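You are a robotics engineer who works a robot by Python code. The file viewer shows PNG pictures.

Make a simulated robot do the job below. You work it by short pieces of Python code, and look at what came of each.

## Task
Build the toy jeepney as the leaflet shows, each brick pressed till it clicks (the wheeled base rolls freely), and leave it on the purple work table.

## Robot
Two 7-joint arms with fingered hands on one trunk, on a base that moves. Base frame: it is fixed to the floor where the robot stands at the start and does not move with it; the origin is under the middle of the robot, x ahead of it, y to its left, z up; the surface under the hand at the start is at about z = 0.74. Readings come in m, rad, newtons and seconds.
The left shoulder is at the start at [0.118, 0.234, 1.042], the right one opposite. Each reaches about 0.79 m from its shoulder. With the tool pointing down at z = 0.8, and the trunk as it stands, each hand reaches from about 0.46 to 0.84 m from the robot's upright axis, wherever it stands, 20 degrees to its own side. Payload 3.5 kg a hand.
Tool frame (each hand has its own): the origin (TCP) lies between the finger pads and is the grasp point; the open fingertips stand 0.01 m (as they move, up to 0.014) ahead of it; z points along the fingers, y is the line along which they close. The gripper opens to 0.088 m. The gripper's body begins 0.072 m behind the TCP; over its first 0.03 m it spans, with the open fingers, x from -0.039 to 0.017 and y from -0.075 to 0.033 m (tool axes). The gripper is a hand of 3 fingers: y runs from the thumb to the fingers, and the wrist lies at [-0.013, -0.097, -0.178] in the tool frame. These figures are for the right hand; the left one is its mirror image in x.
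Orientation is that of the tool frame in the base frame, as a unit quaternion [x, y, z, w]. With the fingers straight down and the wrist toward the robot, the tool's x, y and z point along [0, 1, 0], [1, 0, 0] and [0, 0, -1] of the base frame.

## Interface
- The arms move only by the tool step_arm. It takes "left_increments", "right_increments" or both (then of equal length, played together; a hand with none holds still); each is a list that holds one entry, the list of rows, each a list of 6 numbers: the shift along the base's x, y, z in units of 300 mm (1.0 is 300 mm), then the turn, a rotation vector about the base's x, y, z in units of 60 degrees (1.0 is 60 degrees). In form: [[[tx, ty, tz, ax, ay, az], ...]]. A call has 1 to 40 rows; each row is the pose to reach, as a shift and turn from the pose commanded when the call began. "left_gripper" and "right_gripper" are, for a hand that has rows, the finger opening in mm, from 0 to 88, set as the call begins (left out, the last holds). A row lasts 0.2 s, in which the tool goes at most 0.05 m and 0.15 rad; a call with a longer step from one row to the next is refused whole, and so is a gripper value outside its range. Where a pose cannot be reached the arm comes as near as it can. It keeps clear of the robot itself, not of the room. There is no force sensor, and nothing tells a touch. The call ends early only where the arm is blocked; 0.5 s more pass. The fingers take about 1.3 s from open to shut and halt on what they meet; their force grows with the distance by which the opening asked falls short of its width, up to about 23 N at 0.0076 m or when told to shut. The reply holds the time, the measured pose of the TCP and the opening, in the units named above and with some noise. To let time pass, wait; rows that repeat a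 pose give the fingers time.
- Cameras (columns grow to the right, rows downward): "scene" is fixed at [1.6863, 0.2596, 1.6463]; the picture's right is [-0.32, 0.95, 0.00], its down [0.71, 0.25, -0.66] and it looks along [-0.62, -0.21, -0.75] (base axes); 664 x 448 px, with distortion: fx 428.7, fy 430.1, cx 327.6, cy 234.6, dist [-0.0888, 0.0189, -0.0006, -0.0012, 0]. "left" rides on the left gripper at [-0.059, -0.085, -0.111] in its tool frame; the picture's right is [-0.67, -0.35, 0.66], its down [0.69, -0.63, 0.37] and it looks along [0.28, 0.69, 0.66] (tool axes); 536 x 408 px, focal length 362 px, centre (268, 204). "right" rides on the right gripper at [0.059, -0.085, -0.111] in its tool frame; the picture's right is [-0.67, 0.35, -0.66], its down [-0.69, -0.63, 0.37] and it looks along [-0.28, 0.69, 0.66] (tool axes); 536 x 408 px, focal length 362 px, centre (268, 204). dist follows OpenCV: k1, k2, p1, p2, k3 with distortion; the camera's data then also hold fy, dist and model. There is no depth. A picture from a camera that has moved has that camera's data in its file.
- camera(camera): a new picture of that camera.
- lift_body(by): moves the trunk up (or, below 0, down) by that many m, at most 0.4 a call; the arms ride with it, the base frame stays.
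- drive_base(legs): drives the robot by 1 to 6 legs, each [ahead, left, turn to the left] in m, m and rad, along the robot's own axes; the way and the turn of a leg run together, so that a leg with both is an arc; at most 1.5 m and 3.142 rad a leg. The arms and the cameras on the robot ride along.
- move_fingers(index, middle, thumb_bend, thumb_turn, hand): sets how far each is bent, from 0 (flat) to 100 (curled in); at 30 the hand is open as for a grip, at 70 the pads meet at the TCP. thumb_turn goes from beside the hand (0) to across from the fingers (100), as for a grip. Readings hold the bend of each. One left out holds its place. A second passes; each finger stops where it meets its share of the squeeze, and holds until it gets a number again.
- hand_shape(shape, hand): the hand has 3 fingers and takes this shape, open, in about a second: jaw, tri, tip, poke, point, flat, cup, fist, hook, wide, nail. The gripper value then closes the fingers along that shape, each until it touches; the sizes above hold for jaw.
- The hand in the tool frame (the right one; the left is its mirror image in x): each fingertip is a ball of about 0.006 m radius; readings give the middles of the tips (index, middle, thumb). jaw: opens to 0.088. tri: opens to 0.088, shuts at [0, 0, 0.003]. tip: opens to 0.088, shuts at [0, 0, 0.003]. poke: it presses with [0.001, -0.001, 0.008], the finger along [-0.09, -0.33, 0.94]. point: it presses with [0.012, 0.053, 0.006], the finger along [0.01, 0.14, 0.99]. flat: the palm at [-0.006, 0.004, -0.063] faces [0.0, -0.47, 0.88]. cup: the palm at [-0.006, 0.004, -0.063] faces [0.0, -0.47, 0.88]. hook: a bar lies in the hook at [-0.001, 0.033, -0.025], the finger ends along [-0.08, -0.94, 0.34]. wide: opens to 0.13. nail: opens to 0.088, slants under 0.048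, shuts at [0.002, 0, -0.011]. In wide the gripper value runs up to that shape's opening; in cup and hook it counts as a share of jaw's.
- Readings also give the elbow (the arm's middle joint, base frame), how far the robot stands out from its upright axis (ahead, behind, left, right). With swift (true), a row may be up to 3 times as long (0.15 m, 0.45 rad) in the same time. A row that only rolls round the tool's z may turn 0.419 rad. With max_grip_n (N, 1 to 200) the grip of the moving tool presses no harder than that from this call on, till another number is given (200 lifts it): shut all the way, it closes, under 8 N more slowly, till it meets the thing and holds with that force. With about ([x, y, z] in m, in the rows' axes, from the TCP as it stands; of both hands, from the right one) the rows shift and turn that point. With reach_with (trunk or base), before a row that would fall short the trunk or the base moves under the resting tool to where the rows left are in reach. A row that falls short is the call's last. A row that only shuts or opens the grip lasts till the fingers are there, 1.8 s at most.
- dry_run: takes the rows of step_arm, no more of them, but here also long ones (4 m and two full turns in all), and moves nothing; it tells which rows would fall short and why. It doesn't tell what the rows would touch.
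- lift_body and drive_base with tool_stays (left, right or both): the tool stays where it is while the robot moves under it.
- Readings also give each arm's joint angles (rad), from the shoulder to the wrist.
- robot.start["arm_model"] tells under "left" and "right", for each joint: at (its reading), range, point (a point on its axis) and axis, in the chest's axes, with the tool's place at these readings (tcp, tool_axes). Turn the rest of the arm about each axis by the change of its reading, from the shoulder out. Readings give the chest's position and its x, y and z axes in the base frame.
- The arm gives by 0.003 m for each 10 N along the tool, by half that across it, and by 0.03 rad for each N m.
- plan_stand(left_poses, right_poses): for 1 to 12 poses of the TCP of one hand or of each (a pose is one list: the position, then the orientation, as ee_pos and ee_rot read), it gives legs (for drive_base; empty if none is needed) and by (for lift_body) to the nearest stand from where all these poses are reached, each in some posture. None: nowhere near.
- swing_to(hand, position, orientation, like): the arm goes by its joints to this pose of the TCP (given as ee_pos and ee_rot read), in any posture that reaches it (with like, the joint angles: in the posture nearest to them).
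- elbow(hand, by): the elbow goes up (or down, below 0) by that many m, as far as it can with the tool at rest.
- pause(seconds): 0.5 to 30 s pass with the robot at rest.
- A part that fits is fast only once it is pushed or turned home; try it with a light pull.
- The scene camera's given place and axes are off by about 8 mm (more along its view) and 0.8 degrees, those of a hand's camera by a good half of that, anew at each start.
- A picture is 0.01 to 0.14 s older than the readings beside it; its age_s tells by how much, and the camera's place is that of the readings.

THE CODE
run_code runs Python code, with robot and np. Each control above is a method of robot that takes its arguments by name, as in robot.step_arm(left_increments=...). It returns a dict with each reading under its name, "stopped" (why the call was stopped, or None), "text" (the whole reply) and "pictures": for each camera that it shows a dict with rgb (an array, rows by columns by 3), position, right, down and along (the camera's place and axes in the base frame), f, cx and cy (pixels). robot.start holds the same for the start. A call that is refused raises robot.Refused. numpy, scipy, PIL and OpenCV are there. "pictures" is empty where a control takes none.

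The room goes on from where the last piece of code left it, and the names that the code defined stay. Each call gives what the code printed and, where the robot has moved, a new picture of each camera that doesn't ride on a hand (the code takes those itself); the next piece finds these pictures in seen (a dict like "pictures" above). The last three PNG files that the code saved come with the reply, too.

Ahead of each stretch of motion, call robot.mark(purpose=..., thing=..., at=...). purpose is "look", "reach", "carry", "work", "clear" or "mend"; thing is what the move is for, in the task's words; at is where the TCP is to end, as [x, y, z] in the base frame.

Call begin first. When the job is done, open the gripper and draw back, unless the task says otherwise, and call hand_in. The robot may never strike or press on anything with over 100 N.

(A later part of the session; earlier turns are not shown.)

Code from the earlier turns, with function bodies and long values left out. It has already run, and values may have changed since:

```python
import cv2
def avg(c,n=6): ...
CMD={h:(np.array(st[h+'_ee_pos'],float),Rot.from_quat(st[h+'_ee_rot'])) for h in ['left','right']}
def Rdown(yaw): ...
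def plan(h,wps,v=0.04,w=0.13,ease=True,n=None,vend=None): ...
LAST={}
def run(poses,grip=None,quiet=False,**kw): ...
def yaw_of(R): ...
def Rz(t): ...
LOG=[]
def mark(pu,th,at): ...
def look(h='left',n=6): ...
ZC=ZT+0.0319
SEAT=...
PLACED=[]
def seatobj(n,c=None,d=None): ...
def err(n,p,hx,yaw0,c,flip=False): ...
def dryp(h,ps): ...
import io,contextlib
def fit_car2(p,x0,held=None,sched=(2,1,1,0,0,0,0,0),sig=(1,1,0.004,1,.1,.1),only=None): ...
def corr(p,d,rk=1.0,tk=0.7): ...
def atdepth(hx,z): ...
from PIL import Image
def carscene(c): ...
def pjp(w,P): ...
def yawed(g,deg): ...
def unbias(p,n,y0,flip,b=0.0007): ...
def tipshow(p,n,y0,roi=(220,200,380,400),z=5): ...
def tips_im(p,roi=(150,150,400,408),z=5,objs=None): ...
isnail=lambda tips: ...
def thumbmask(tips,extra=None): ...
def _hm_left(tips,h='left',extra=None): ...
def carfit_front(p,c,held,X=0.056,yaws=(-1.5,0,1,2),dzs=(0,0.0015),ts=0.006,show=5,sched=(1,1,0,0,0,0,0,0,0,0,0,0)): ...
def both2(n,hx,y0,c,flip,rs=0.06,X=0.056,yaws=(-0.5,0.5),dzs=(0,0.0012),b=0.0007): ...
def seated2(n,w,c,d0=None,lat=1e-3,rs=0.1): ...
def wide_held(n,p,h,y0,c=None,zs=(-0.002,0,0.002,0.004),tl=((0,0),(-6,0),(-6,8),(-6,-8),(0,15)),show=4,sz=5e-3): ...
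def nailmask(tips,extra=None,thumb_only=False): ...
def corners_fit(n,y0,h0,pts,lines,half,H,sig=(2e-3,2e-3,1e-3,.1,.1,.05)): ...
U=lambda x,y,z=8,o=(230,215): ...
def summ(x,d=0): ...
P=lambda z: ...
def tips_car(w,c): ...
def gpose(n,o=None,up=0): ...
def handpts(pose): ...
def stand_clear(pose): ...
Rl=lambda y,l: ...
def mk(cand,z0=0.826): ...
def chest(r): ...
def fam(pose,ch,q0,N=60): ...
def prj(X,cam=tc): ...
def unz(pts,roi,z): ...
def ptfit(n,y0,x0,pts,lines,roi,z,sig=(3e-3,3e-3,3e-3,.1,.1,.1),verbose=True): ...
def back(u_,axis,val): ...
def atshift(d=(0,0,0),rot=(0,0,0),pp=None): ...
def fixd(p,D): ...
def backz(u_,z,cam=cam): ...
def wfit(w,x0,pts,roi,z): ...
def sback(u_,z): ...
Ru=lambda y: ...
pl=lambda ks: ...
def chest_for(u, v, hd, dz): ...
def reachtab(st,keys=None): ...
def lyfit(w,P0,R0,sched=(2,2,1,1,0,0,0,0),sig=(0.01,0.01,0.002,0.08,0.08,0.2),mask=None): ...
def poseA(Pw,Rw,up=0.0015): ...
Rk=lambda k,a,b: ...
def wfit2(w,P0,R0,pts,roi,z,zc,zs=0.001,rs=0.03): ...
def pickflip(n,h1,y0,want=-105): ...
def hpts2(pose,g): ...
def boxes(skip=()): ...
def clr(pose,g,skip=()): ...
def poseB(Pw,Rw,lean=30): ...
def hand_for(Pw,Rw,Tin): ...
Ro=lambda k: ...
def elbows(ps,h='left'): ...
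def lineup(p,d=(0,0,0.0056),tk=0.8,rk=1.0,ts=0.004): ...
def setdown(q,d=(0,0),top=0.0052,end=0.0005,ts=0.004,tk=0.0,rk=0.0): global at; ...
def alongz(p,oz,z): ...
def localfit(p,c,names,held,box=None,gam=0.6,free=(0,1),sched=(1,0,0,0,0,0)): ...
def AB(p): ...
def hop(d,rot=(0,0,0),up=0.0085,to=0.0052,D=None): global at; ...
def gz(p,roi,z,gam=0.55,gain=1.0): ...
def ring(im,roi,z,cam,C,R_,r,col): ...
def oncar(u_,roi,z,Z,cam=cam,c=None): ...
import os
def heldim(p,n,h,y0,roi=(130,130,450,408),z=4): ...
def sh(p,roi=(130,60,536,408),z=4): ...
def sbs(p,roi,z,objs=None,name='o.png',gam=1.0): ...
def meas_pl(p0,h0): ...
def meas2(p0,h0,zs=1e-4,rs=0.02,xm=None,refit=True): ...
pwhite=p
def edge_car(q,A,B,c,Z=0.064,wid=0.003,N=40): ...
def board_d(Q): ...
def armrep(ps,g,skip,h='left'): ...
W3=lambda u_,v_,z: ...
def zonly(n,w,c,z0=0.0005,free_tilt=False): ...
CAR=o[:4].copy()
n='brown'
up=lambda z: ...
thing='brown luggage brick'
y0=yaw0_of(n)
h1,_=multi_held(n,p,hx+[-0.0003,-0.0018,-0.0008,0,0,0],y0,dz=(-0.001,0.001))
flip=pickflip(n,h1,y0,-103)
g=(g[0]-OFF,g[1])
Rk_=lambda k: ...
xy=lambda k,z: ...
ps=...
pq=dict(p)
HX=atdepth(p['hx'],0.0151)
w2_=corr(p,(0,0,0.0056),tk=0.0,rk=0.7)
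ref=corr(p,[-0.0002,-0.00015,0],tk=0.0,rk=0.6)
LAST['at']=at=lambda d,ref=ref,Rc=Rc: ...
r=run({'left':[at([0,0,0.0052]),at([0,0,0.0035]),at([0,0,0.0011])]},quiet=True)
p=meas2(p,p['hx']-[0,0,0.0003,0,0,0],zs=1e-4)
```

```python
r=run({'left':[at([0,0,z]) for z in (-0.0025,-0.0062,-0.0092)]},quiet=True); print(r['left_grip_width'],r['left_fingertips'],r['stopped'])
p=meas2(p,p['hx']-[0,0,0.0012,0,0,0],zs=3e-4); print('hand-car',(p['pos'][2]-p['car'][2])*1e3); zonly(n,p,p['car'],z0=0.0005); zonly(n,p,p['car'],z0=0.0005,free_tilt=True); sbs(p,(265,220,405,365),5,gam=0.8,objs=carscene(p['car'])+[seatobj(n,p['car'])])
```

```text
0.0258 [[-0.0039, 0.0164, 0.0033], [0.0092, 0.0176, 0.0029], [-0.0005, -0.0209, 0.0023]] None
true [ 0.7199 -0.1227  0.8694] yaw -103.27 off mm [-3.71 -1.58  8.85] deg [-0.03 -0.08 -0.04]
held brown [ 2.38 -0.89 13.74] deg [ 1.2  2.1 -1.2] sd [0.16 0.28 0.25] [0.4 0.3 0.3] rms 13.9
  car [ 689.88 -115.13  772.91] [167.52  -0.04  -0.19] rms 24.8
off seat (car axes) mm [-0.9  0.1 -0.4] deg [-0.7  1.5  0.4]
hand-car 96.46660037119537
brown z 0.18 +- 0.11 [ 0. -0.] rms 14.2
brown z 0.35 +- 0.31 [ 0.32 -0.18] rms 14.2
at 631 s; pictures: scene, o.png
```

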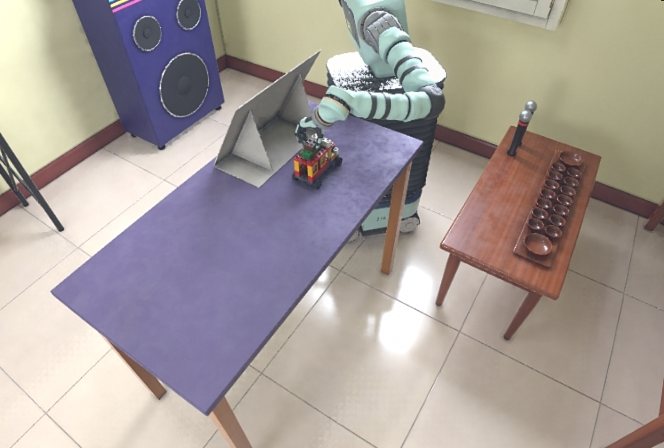

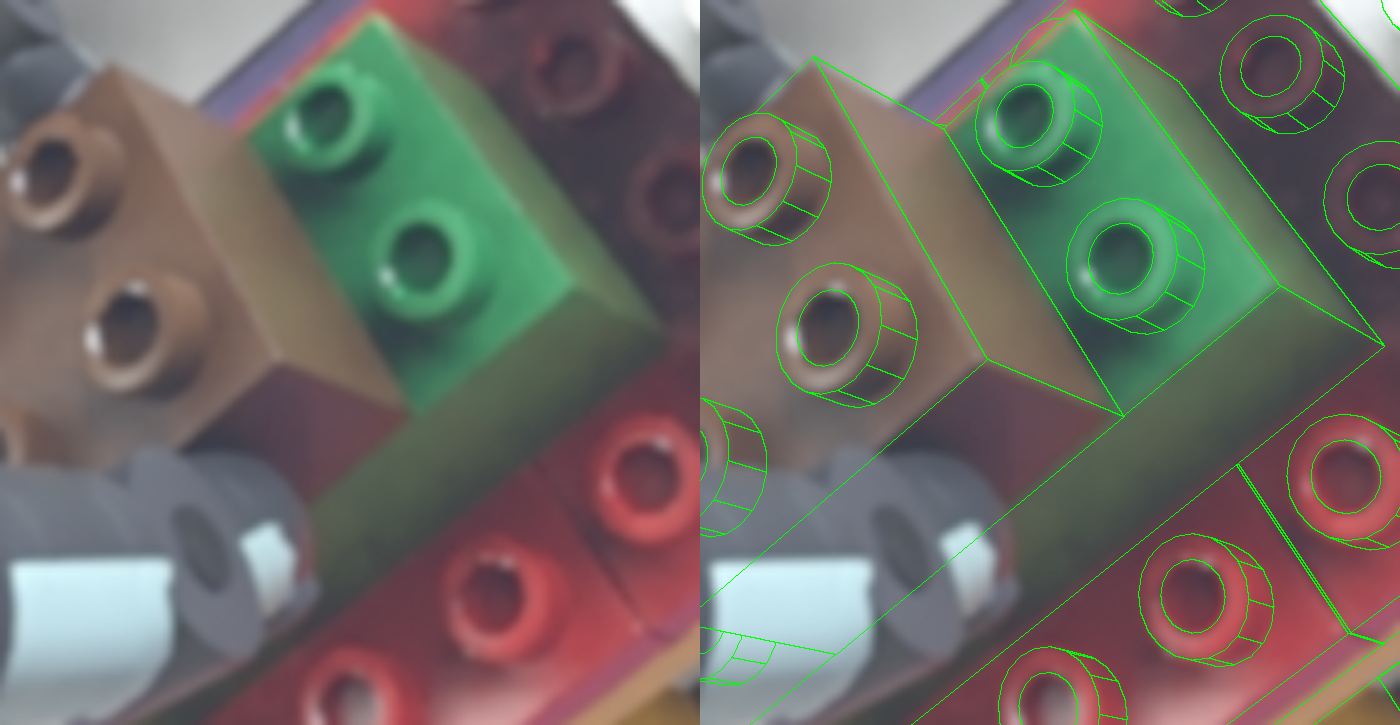

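```python
PLACED.append('brown'); CAR=p['car'][:4].copy(); CAR[2]=ZC; pbrown=p
sv=list(PLACED); PLACED[:]=[k for k in PLACED if k not in('green','brown')]
q=[q_ for q_ in LOG if q_.get('h')=='left' and abs(yaw_of(q_['R'])+12.9)<0.3 and q_['pos'][2]>0.86][-1]
sbs(q,(275,125,455,345),4,objs=carscene(q['car'])[:-1],gam=0.8); PLACED[:]=sv
for k in ('plb','pla','white','green','tile','bplate'): zonly(k,p,p['car'],z0=0)
```

```text
plb z -0.02 +- 0.09 [ 0. -0.] rms 23.7
pla z 0.05 +- 0.10 [-0.  0.] rms 26.1
white z 0.03 +- 0.04 [-0.  0.] rms 27.7
green z 0.03 +- 0.10 [0. 0.] rms 19.9
tile z -0.09 +- 0.09 [-0.  0.] rms 14.7
bplate z -0.10 +- 0.17 [0. 0.] rms 25.0
at 631 s; pictures: o.png
```

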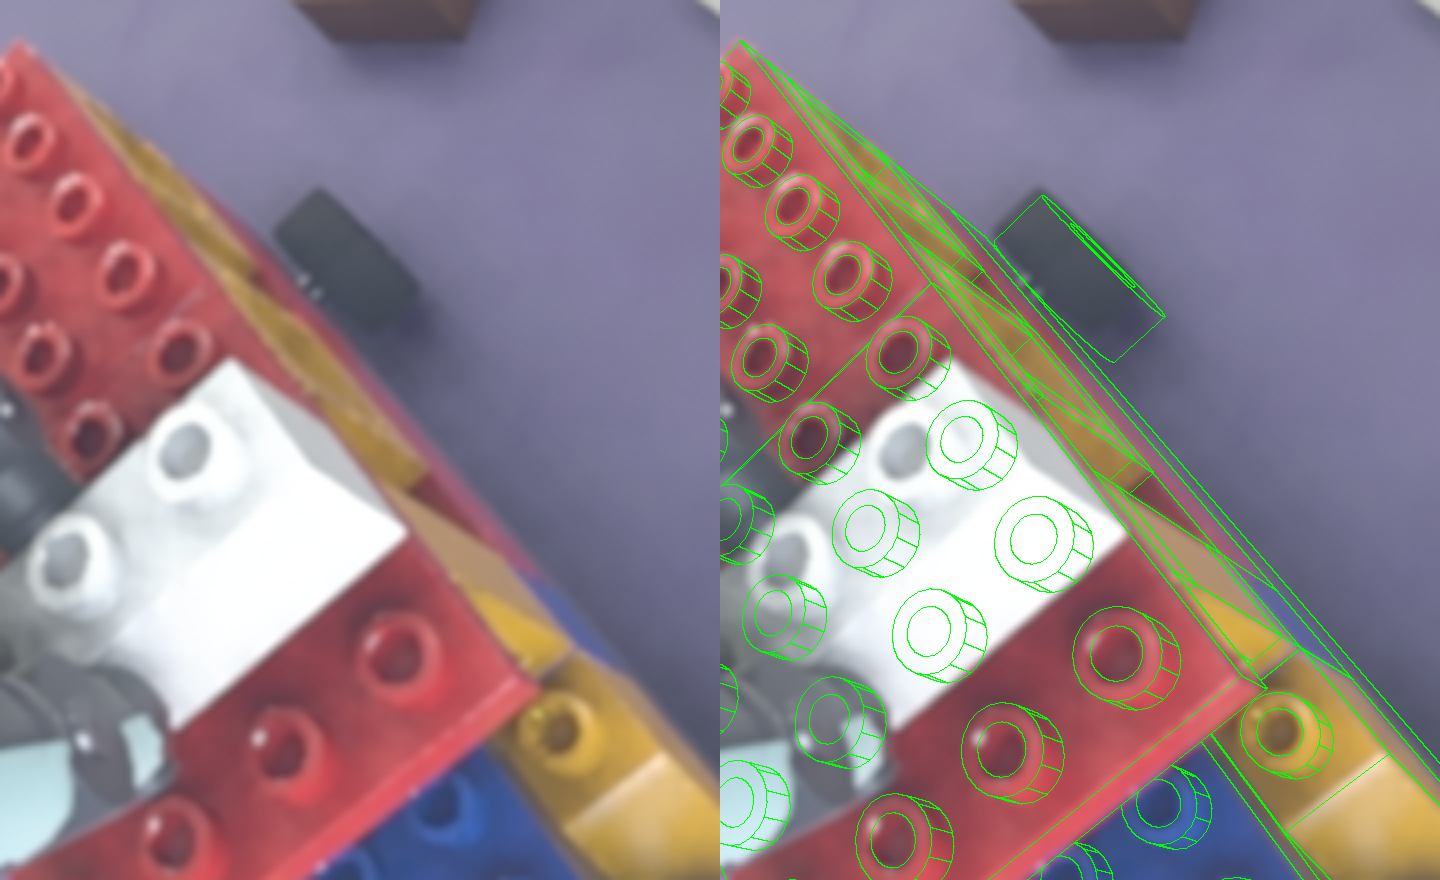

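```python
sv=list(PLACED); PLACED[:]=[k for k in PLACED if k not in('green','brown','white')]
ims=[]
for q_,roi in ((q,(278,132,358,212)),(pwhite,(270,120,350,200))):
    sbs(q_,roi,9,objs=carscene(q_['car']),gam=0.7,name='a.png'); ims.append(np.array(Image.open('a.png')))
Image.fromarray(np.vstack(ims)).save('o.png'); PLACED[:]=sv; os.remove('a.png')
```

```text
at 631 s; pictures: o.png
```

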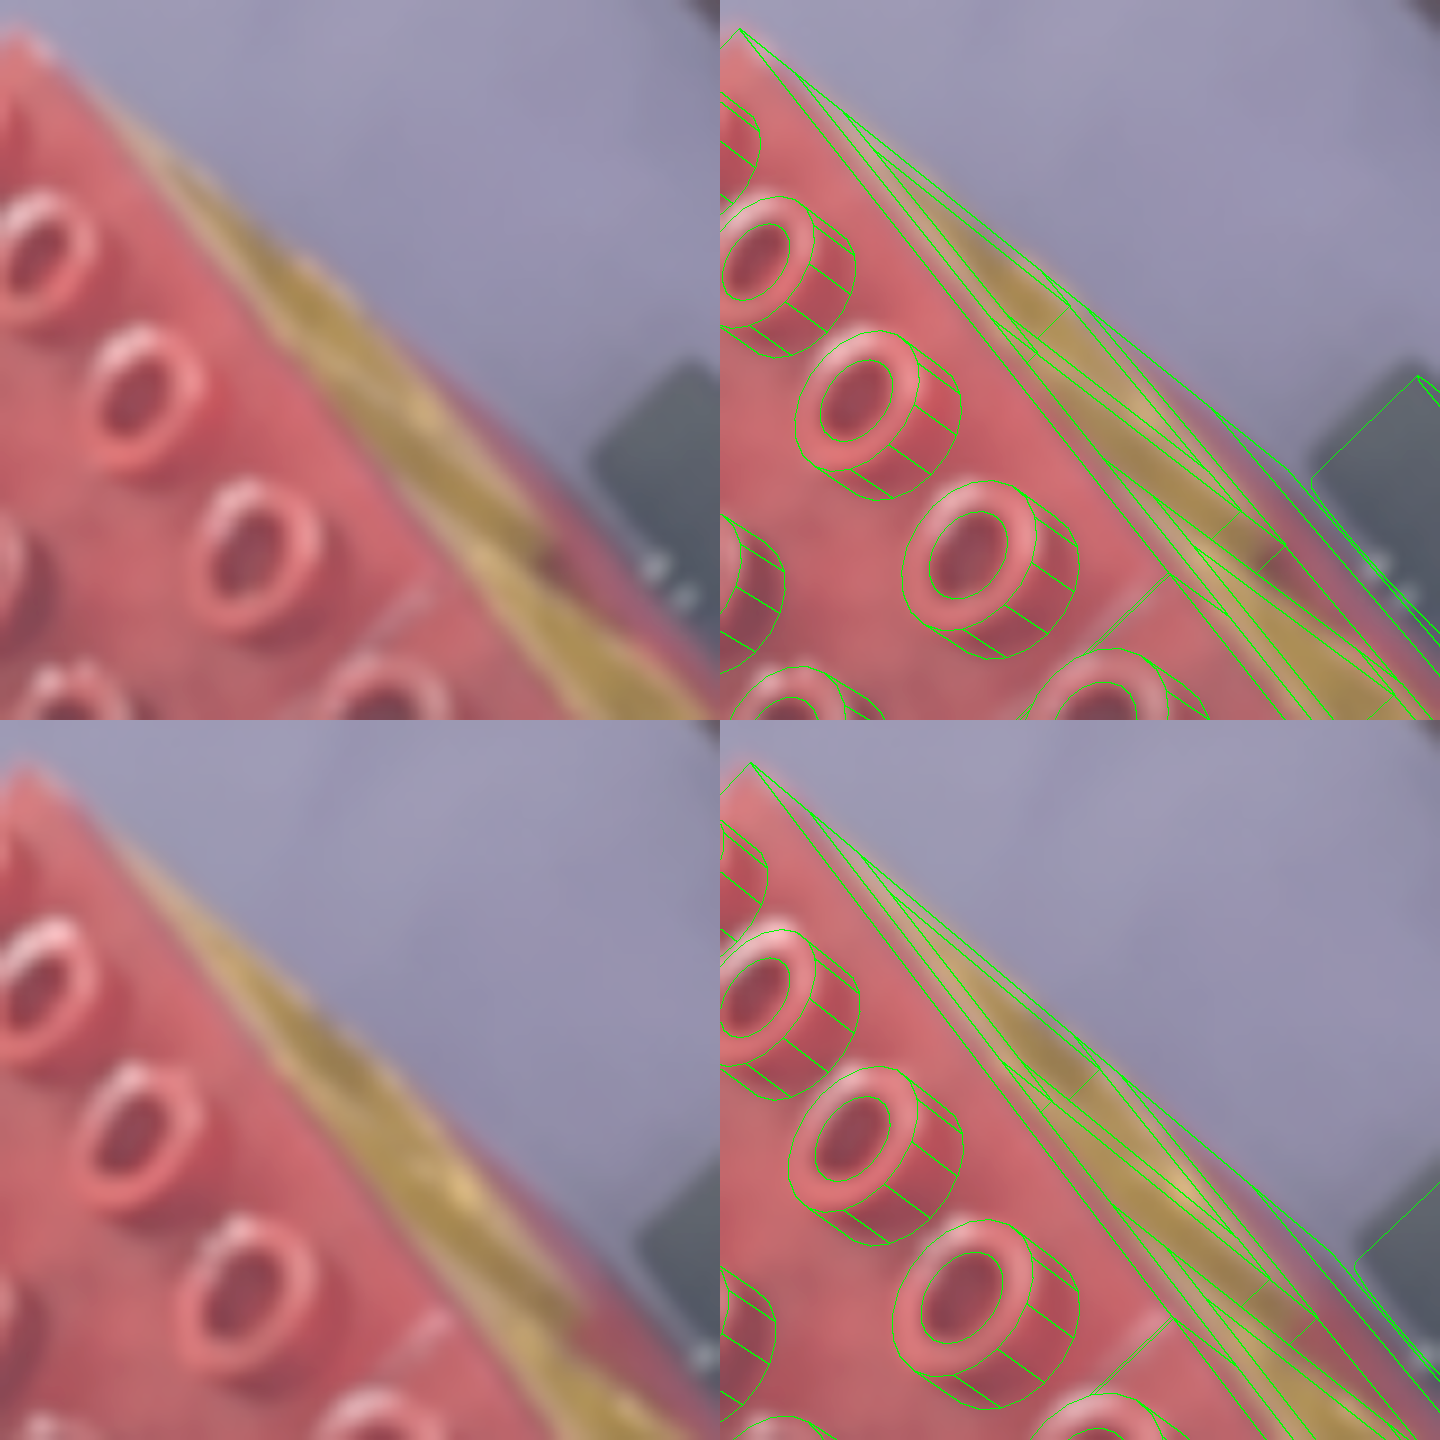

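```python
mark('work',thing,at([0,0,0.005])[0]); r=run({'left':[at([0,0,z]) for z in (-0.003,0.002,0.005)]},quiet=True); print(r['left_grip_width'],r['left_fingertips'],r['stopped'])
w=look('left',14); c=np.r_[pbrown['car'][:2],pbrown['car'][2]+0.004,pbrown['car'][3],0,0]
with contextlib.redirect_stdout(io.StringIO()): c1,vc=fit_car2(w,c,None,sched=(5,4,3,3,2,2,1,1,0,0,0),sig=(1,1,0.01,1,0.1,0.1))
print((c1[:3]*1e3).round(2),np.degrees(c1[3:]).round(2),vc.rms)
for k in ('plb','pla','white','green','brown','tile','bplate','screen','w4','w1'): zonly(k,w,c1,z0=0)
tips_im(w,roi=(130,60,536,408),z=4,objs=carscene(c1))
```

```text
0.0254 [[-0.0037, 0.0176, 0.0037], [0.0092, 0.0176, 0.0029], [-0.0005, -0.0209, 0.0023]] None
true [ 0.7218 -0.1219  0.8752] yaw -103.30 off mm [-1.83 -0.81  0.47] deg [ 0.12  0.12 -0.07]
[ 694.99 -115.25  775.27] [166.85   0.02   1.69] 25.438265055464363
plb z -0.02 +- 0.09 [ 0. -0.] rms 24.0
pla z 0.75 +- 0.10 [-0.  0.] rms 26.6
white z 0.01 +- 0.04 [0. 0.] rms 28.5
green z 0.31 +- 0.10 [0. 0.] rms 19.8
brown z 0.64 +- 0.10 [0. 0.] rms 13.8
tile z -1.56 +- 0.11 [-0. -0.] rms 21.9
bplate z -0.78 +- 0.21 [-0. -0.] rms 24.5
screen z -0.48 +- 0.11 [-0. -0.] rms 29.0
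w4 z -0.14 +- 0.23 [ 0. -0.] rms 18.6
w1 z -0.60 +- 0.27 [ 0. -0.] rms 34.0
at 632 s; pictures: scene, o.png
```

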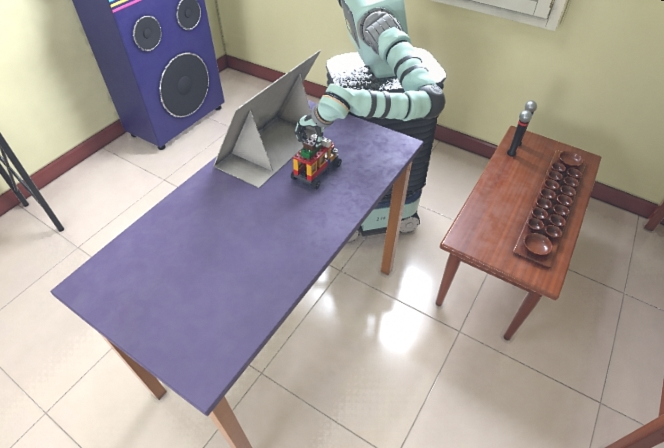

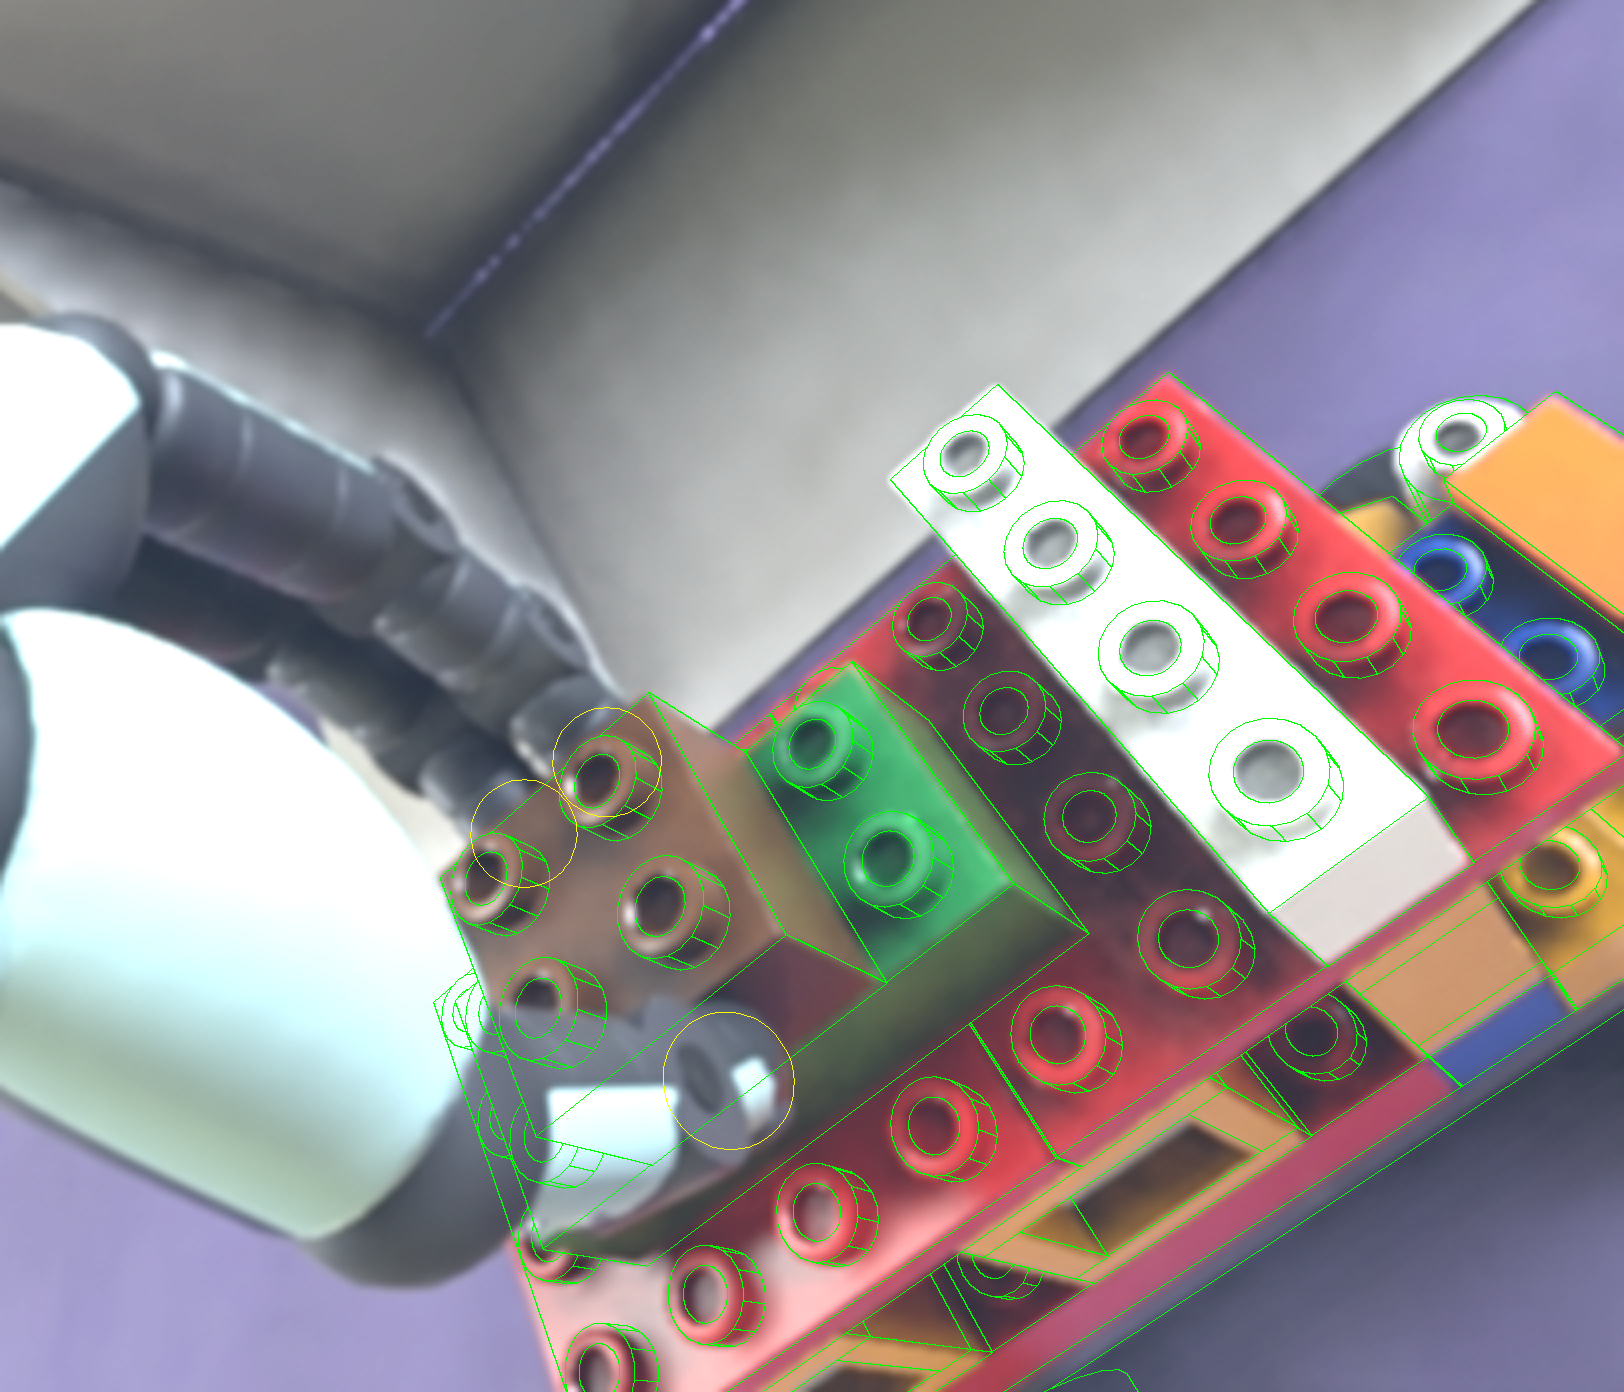

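```python
res=[]
for dp in (0,0.012,0.025):
    c=c1.copy(); c[5]+=dp; c[:3]+=Rz(c1[3])@np.array([-dp*0.07,0,dp*0.02])
    for _ in range(3):
        with contextlib.redirect_stdout(io.StringIO()): c,vc=fit_car2(w,c,None,sched=(1,1,1,0,0,0,0,0,0,0),sig=(1,1,0.01,1,0.1,0.1))
    res.append((vc.rms,c)); print((c[:3]*1e3).round(2),np.degrees(c[3:]).round(2),round(vc.rms,2))
c2=min(res,key=lambda t:t[0])[1]
for k in ('plb','pla','white','green','brown','tile','bplate','screen','w4','w1'): zonly(k,w,c2,z0=0)
sbs(w,(330,260,536,408),4,objs=carscene(c2),gam=0.8)
```

```text
[ 695.94 -115.41  775.72] [166.92   0.06   2.34] 24.48
[ 695.94 -115.41  775.72] [166.92   0.06   2.34] 24.48
[ 695.94 -115.41  775.71] [166.92   0.06   2.34] 24.5
plb z 0.06 +- 0.09 [0. 0.] rms 24.0
pla z 0.04 +- 0.09 [-0.  0.] rms 26.3
white z 0.07 +- 0.04 [0. 0.] rms 28.3
green z 0.03 +- 0.09 [0. 0.] rms 19.8
brown z 0.17 +- 0.10 [ 0. -0.] rms 13.7
tile z -0.13 +- 0.09 [-0.  0.] rms 17.5
bplate z 0.08 +- 0.18 [0. 0.] rms 25.3
screen z -0.52 +- 0.09 [ 0. -0.] rms 29.0
w4 z -0.42 +- 0.13 [ 0. -0.] rms 18.0
w1 z -0.93 +- 0.56 [ 0. -0.] rms 32.7
at 632 s; pictures: o.png
```

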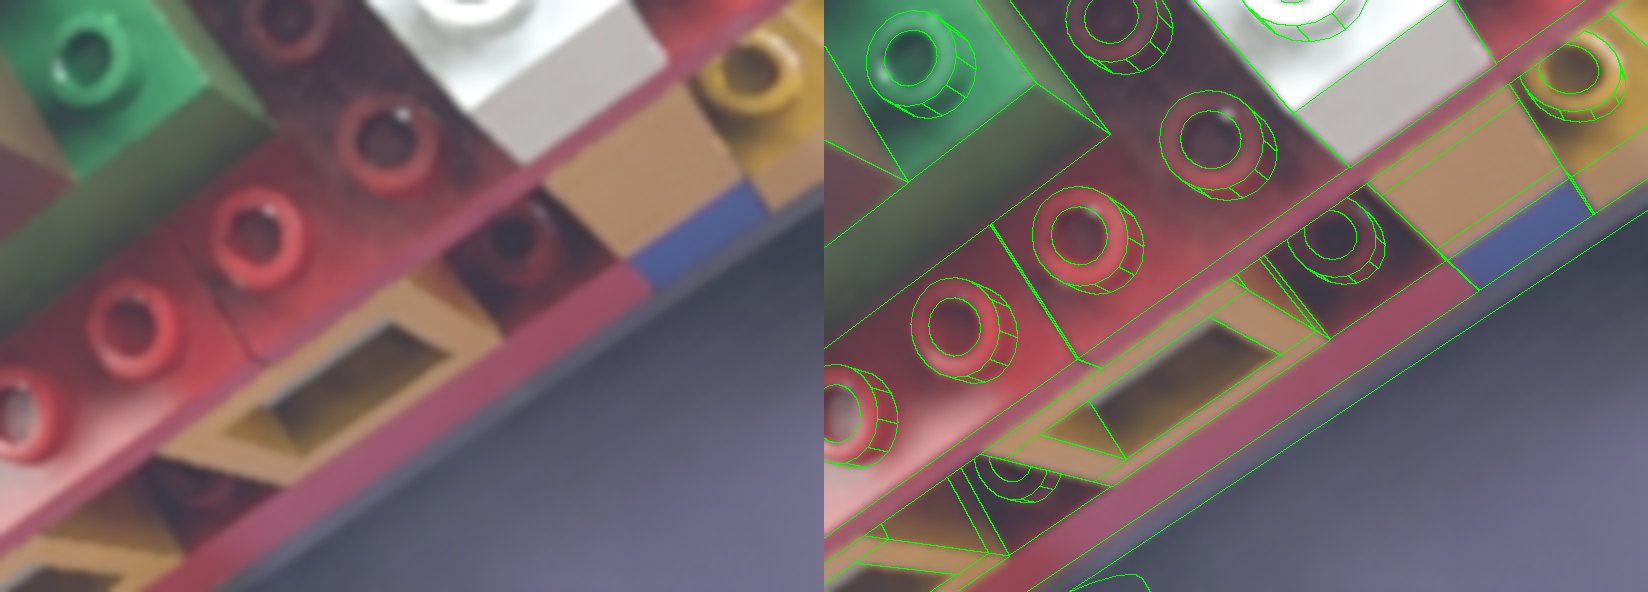

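```python
mark('carry','toy jeepney',at([0,0,-0.0012])[0]); r=run({'left':[at([0,0,0.001]),at([0,0,-0.0014])]},quiet=True)
c0=CMD['left']; up=lambda z:(c0[0]+[0,0,z],c0[1]); end=(W3(0.70,0.18,0.90),Rdown(-100))
CMD['left']=up(0.036); tail=plan('left',[(W3(0.722,0.095,0.915),None),end],v=0.04,w=0.145); CMD['left']=c0
ps=[up(0.0003),up(0.003),up(0.016),up(0.036)]+tail; t=dryp('left',ps); print(len(ps),t); armrep(ps,56,())
if 'every' in t:
    mark('clear','toy jeepney',end[0]); r=run({'left':ps},{'left':60},quiet=True); print(r['left_grip_width'],r['stopped'],r['clock'])
    w=look('left',16); c=np.r_[CAR,0,0]
    for sc in ((6,5,4,3,3,2,2,1,1,0,0),(1,1,1,0,0,0,0,0,0,0)):
        with contextlib.redirect_stdout(io.StringIO()): c,vc=fit_car2(w,c,None,sched=sc,sig=(1,1,0.004,1,0.02,0.02))
    print((c[:3]*1e3).round(2),np.degrees(c[3:]).round(2),vc.rms)
    Image.fromarray(w['rgb']).resize((1608,1224),Image.LANCZOS).save('o.png')
```

```text
9 every row is in reach
[0.732 0.059 0.869] -103 hand 10brown stand 0.108 forearm 0.206 elbow [0.52 0.32 0.99] [-0.27  1.25  0.7   1.78  2.33 -1.62 -0.34]
[0.732 0.059 0.871] -103 hand 10brown stand 0.106 forearm 0.207 elbow [0.52 0.32 0.99] [-0.27  1.26  0.7   1.78  2.34 -1.62 -0.34]
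[0.732 0.059 0.884] -103 hand 10brown stand 0.100 forearm 0.210 elbow [0.52 0.32 1.  ] [-0.28  1.28  0.73  1.78  2.37 -1.64 -0.32]
[0.732 0.059 0.904] -103 hand 22brown stand 0.092 forearm 0.215 elbow [0.52 0.32 1.01] [-0.3   1.32  0.78  1.78  2.41 -1.66 -0.29]
[0.728 0.074 0.911] -103 hand 23brown stand 0.105 forearm 0.231 elbow [0.51 0.33 1.01] [-0.35  1.3   0.85  1.78  2.44 -1.71 -0.29]
[0.72  0.106 0.915] -103 hand 27brown stand 0.135 forearm 0.263 elbow [0.49 0.34 1.01] [-0.43  1.24  0.96  1.78  2.49 -1.79 -0.3 ]
[0.711 0.138 0.913] -102 hand 38brown stand 0.167 forearm 0.293 elbow [0.47 0.35 1.  ] [-0.49  1.18  1.04  1.78  2.51 -1.85 -0.32]
[0.703 0.17  0.905] -100 hand 59white stand 0.199 forearm 0.321 elbow [0.45 0.36 0.99] [-0.54  1.11  1.09  1.77  2.53 -1.9  -0.35]
[0.7  0.18 0.9 ] -100 hand 64white stand 0.209 forearm 0.330 elbow [0.45 0.36 0.99] [-0.55  1.08  1.11  1.77  2.53 -1.91 -0.37]
0.0595 None 636.5
true [0.7193 0.0021 0.8982] yaw -100.10 off mm [-3.59 -1.69 -1.79] deg [-0.03  0.18 -0.1 ]
[ 691.6  -114.67  770.5 ] [166.99  -0.37  -0.33] 16.69225731983264
at 637 s; pictures: scene, o.png
```

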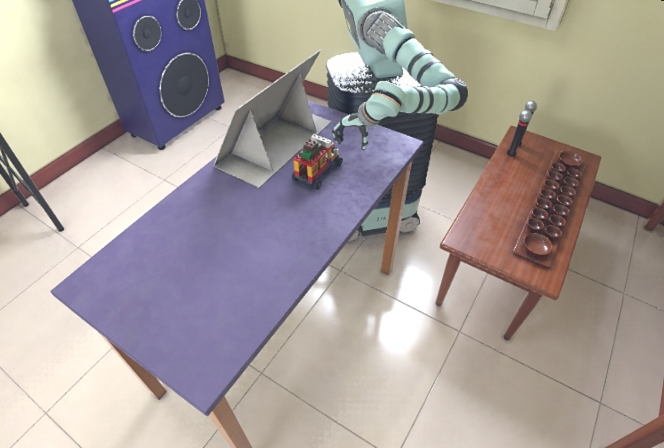

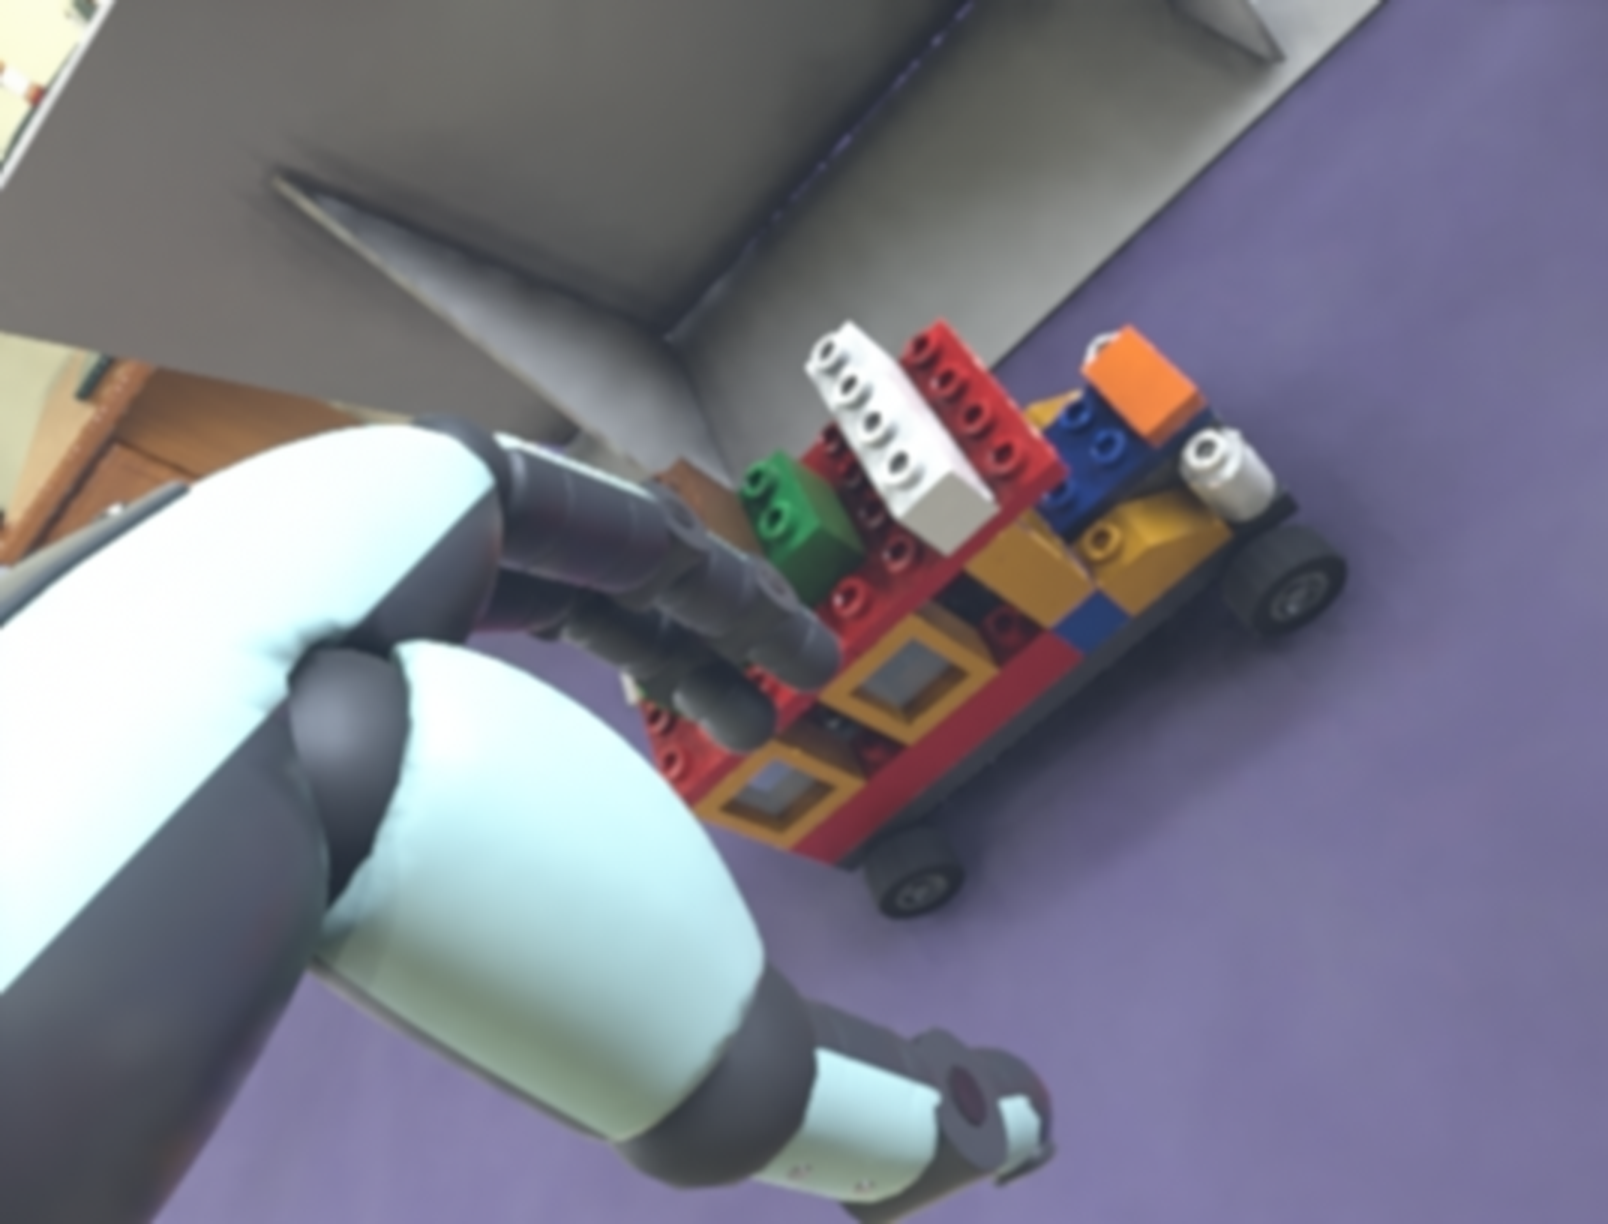

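```python
for k in PLACED:
    if k in ('w2','w3','reda','round2','slope1','grey'): continue
    try: zonly(k,w,c,z0=0)
    except Exception as e_: print(k,e_)
s=avg('scene',10); s0=robot.start['pictures']['scene']['rgb']
A_=cv2.resize(s0,None,fx=1.25,fy=1.25,interpolation=cv2.INTER_CUBIC); B_=cv2.resize(s['rgb'],None,fx=1.25,fy=1.25,interpolation=cv2.INTER_CUBIC)
Image.fromarray(np.hstack([A_,B_])).save('s.png')
Image.fromarray(s['rgb'][120:200,275:365]).resize((1080,960),Image.LANCZOS).save('c.png')
sbs(w,(195,95,460,315),3,objs=carscene(c),gam=0.8)
print(len(PLACED), set(SEAT)-set(PLACED))
```

```text
round1 z 0.04 +- 0.19 [0. 0.] rms 28.1
slope2 z -0.20 +- 0.22 [-0.  0.] rms 20.8
blue z 0.62 +- 0.52 [-0.  0.] rms 10.4
redb z 0.33 +- 0.12 [-0.  0.] rms 5.8
bplate z -0.28 +- 0.15 [-0. -0.] rms 15.9
tile z -0.15 +- 0.14 [ 0. -0.] rms 11.0
screen z -0.12 +- 0.27 [ 0. -0.] rms 12.9
w1 z 0.03 +- 0.20 [0. 0.] rms 8.4
w4 z 0.18 +- 0.17 [ 0. -0.] rms 10.0
plb z -0.11 +- 0.12 [-0.  0.] rms 19.8
pla z 0.61 +- 0.24 [ 0. -0.] rms 15.0
white z 0.01 +- 0.06 [0. 0.] rms 18.8
green z -0.04 +- 0.20 [-0.  0.] rms 17.1
brown z 0.04 +- 0.36 [ 0. -0.] rms 15.2
20 set()
at 637 s; pictures: s.png, c.png, o.png
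```

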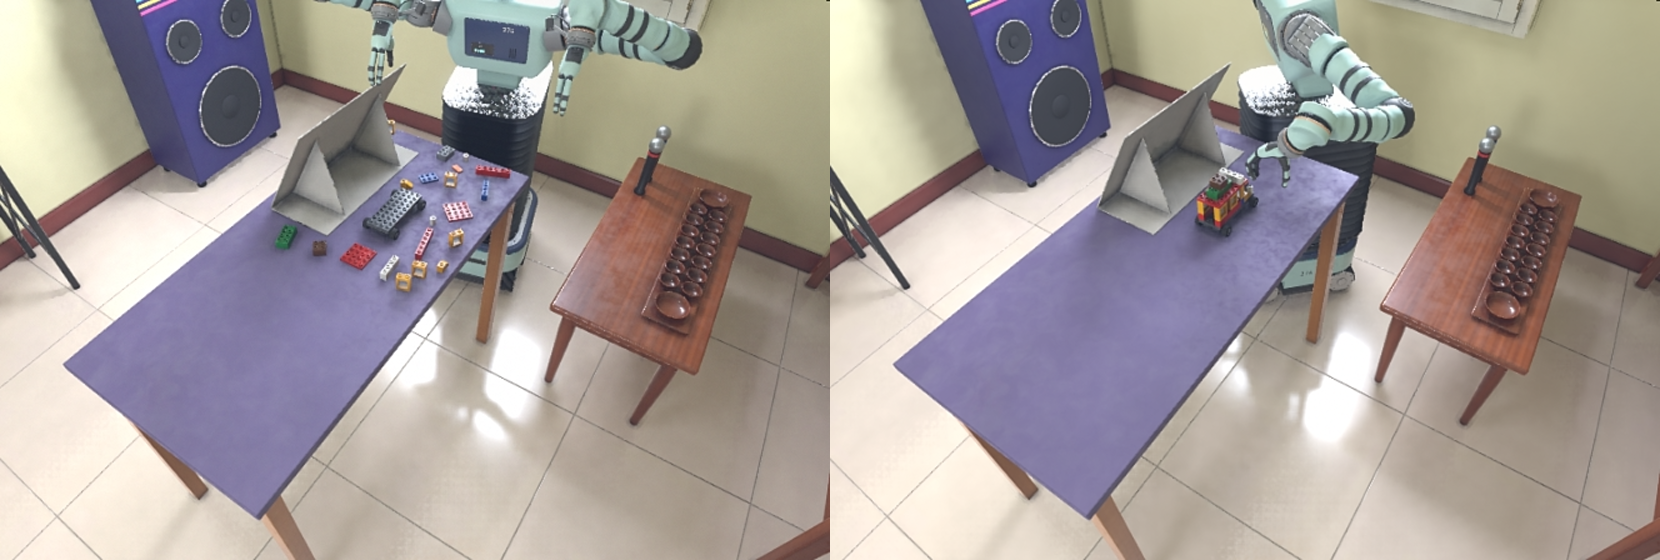

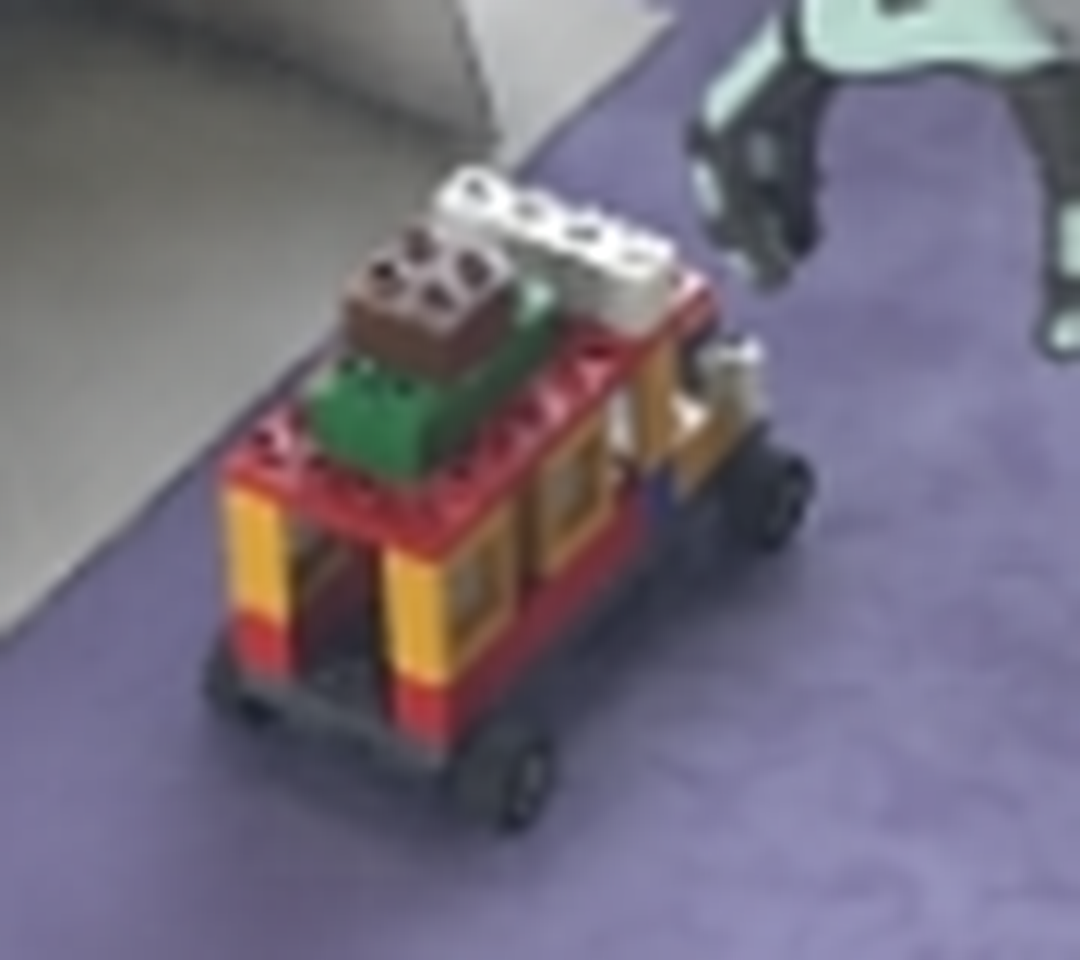

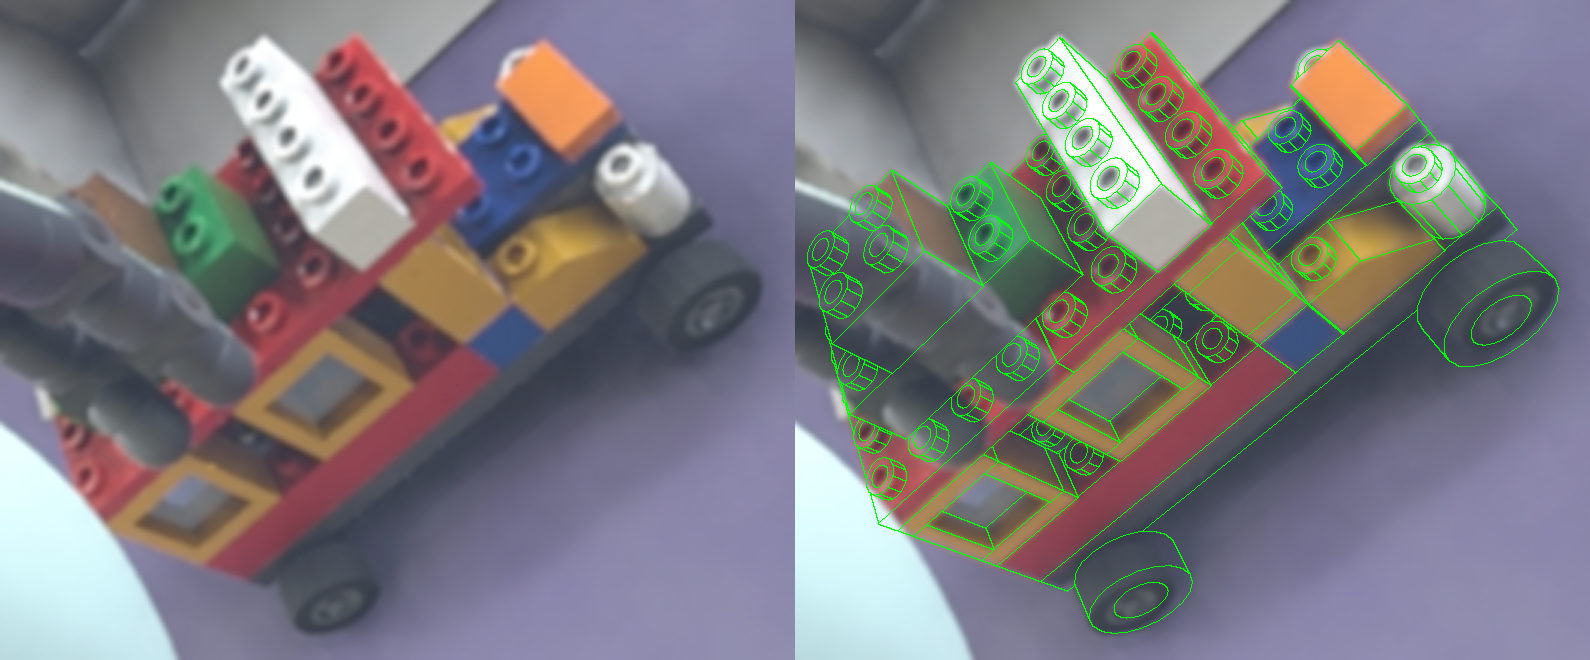

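Request:
hand_in()

```text
Handed in.
```

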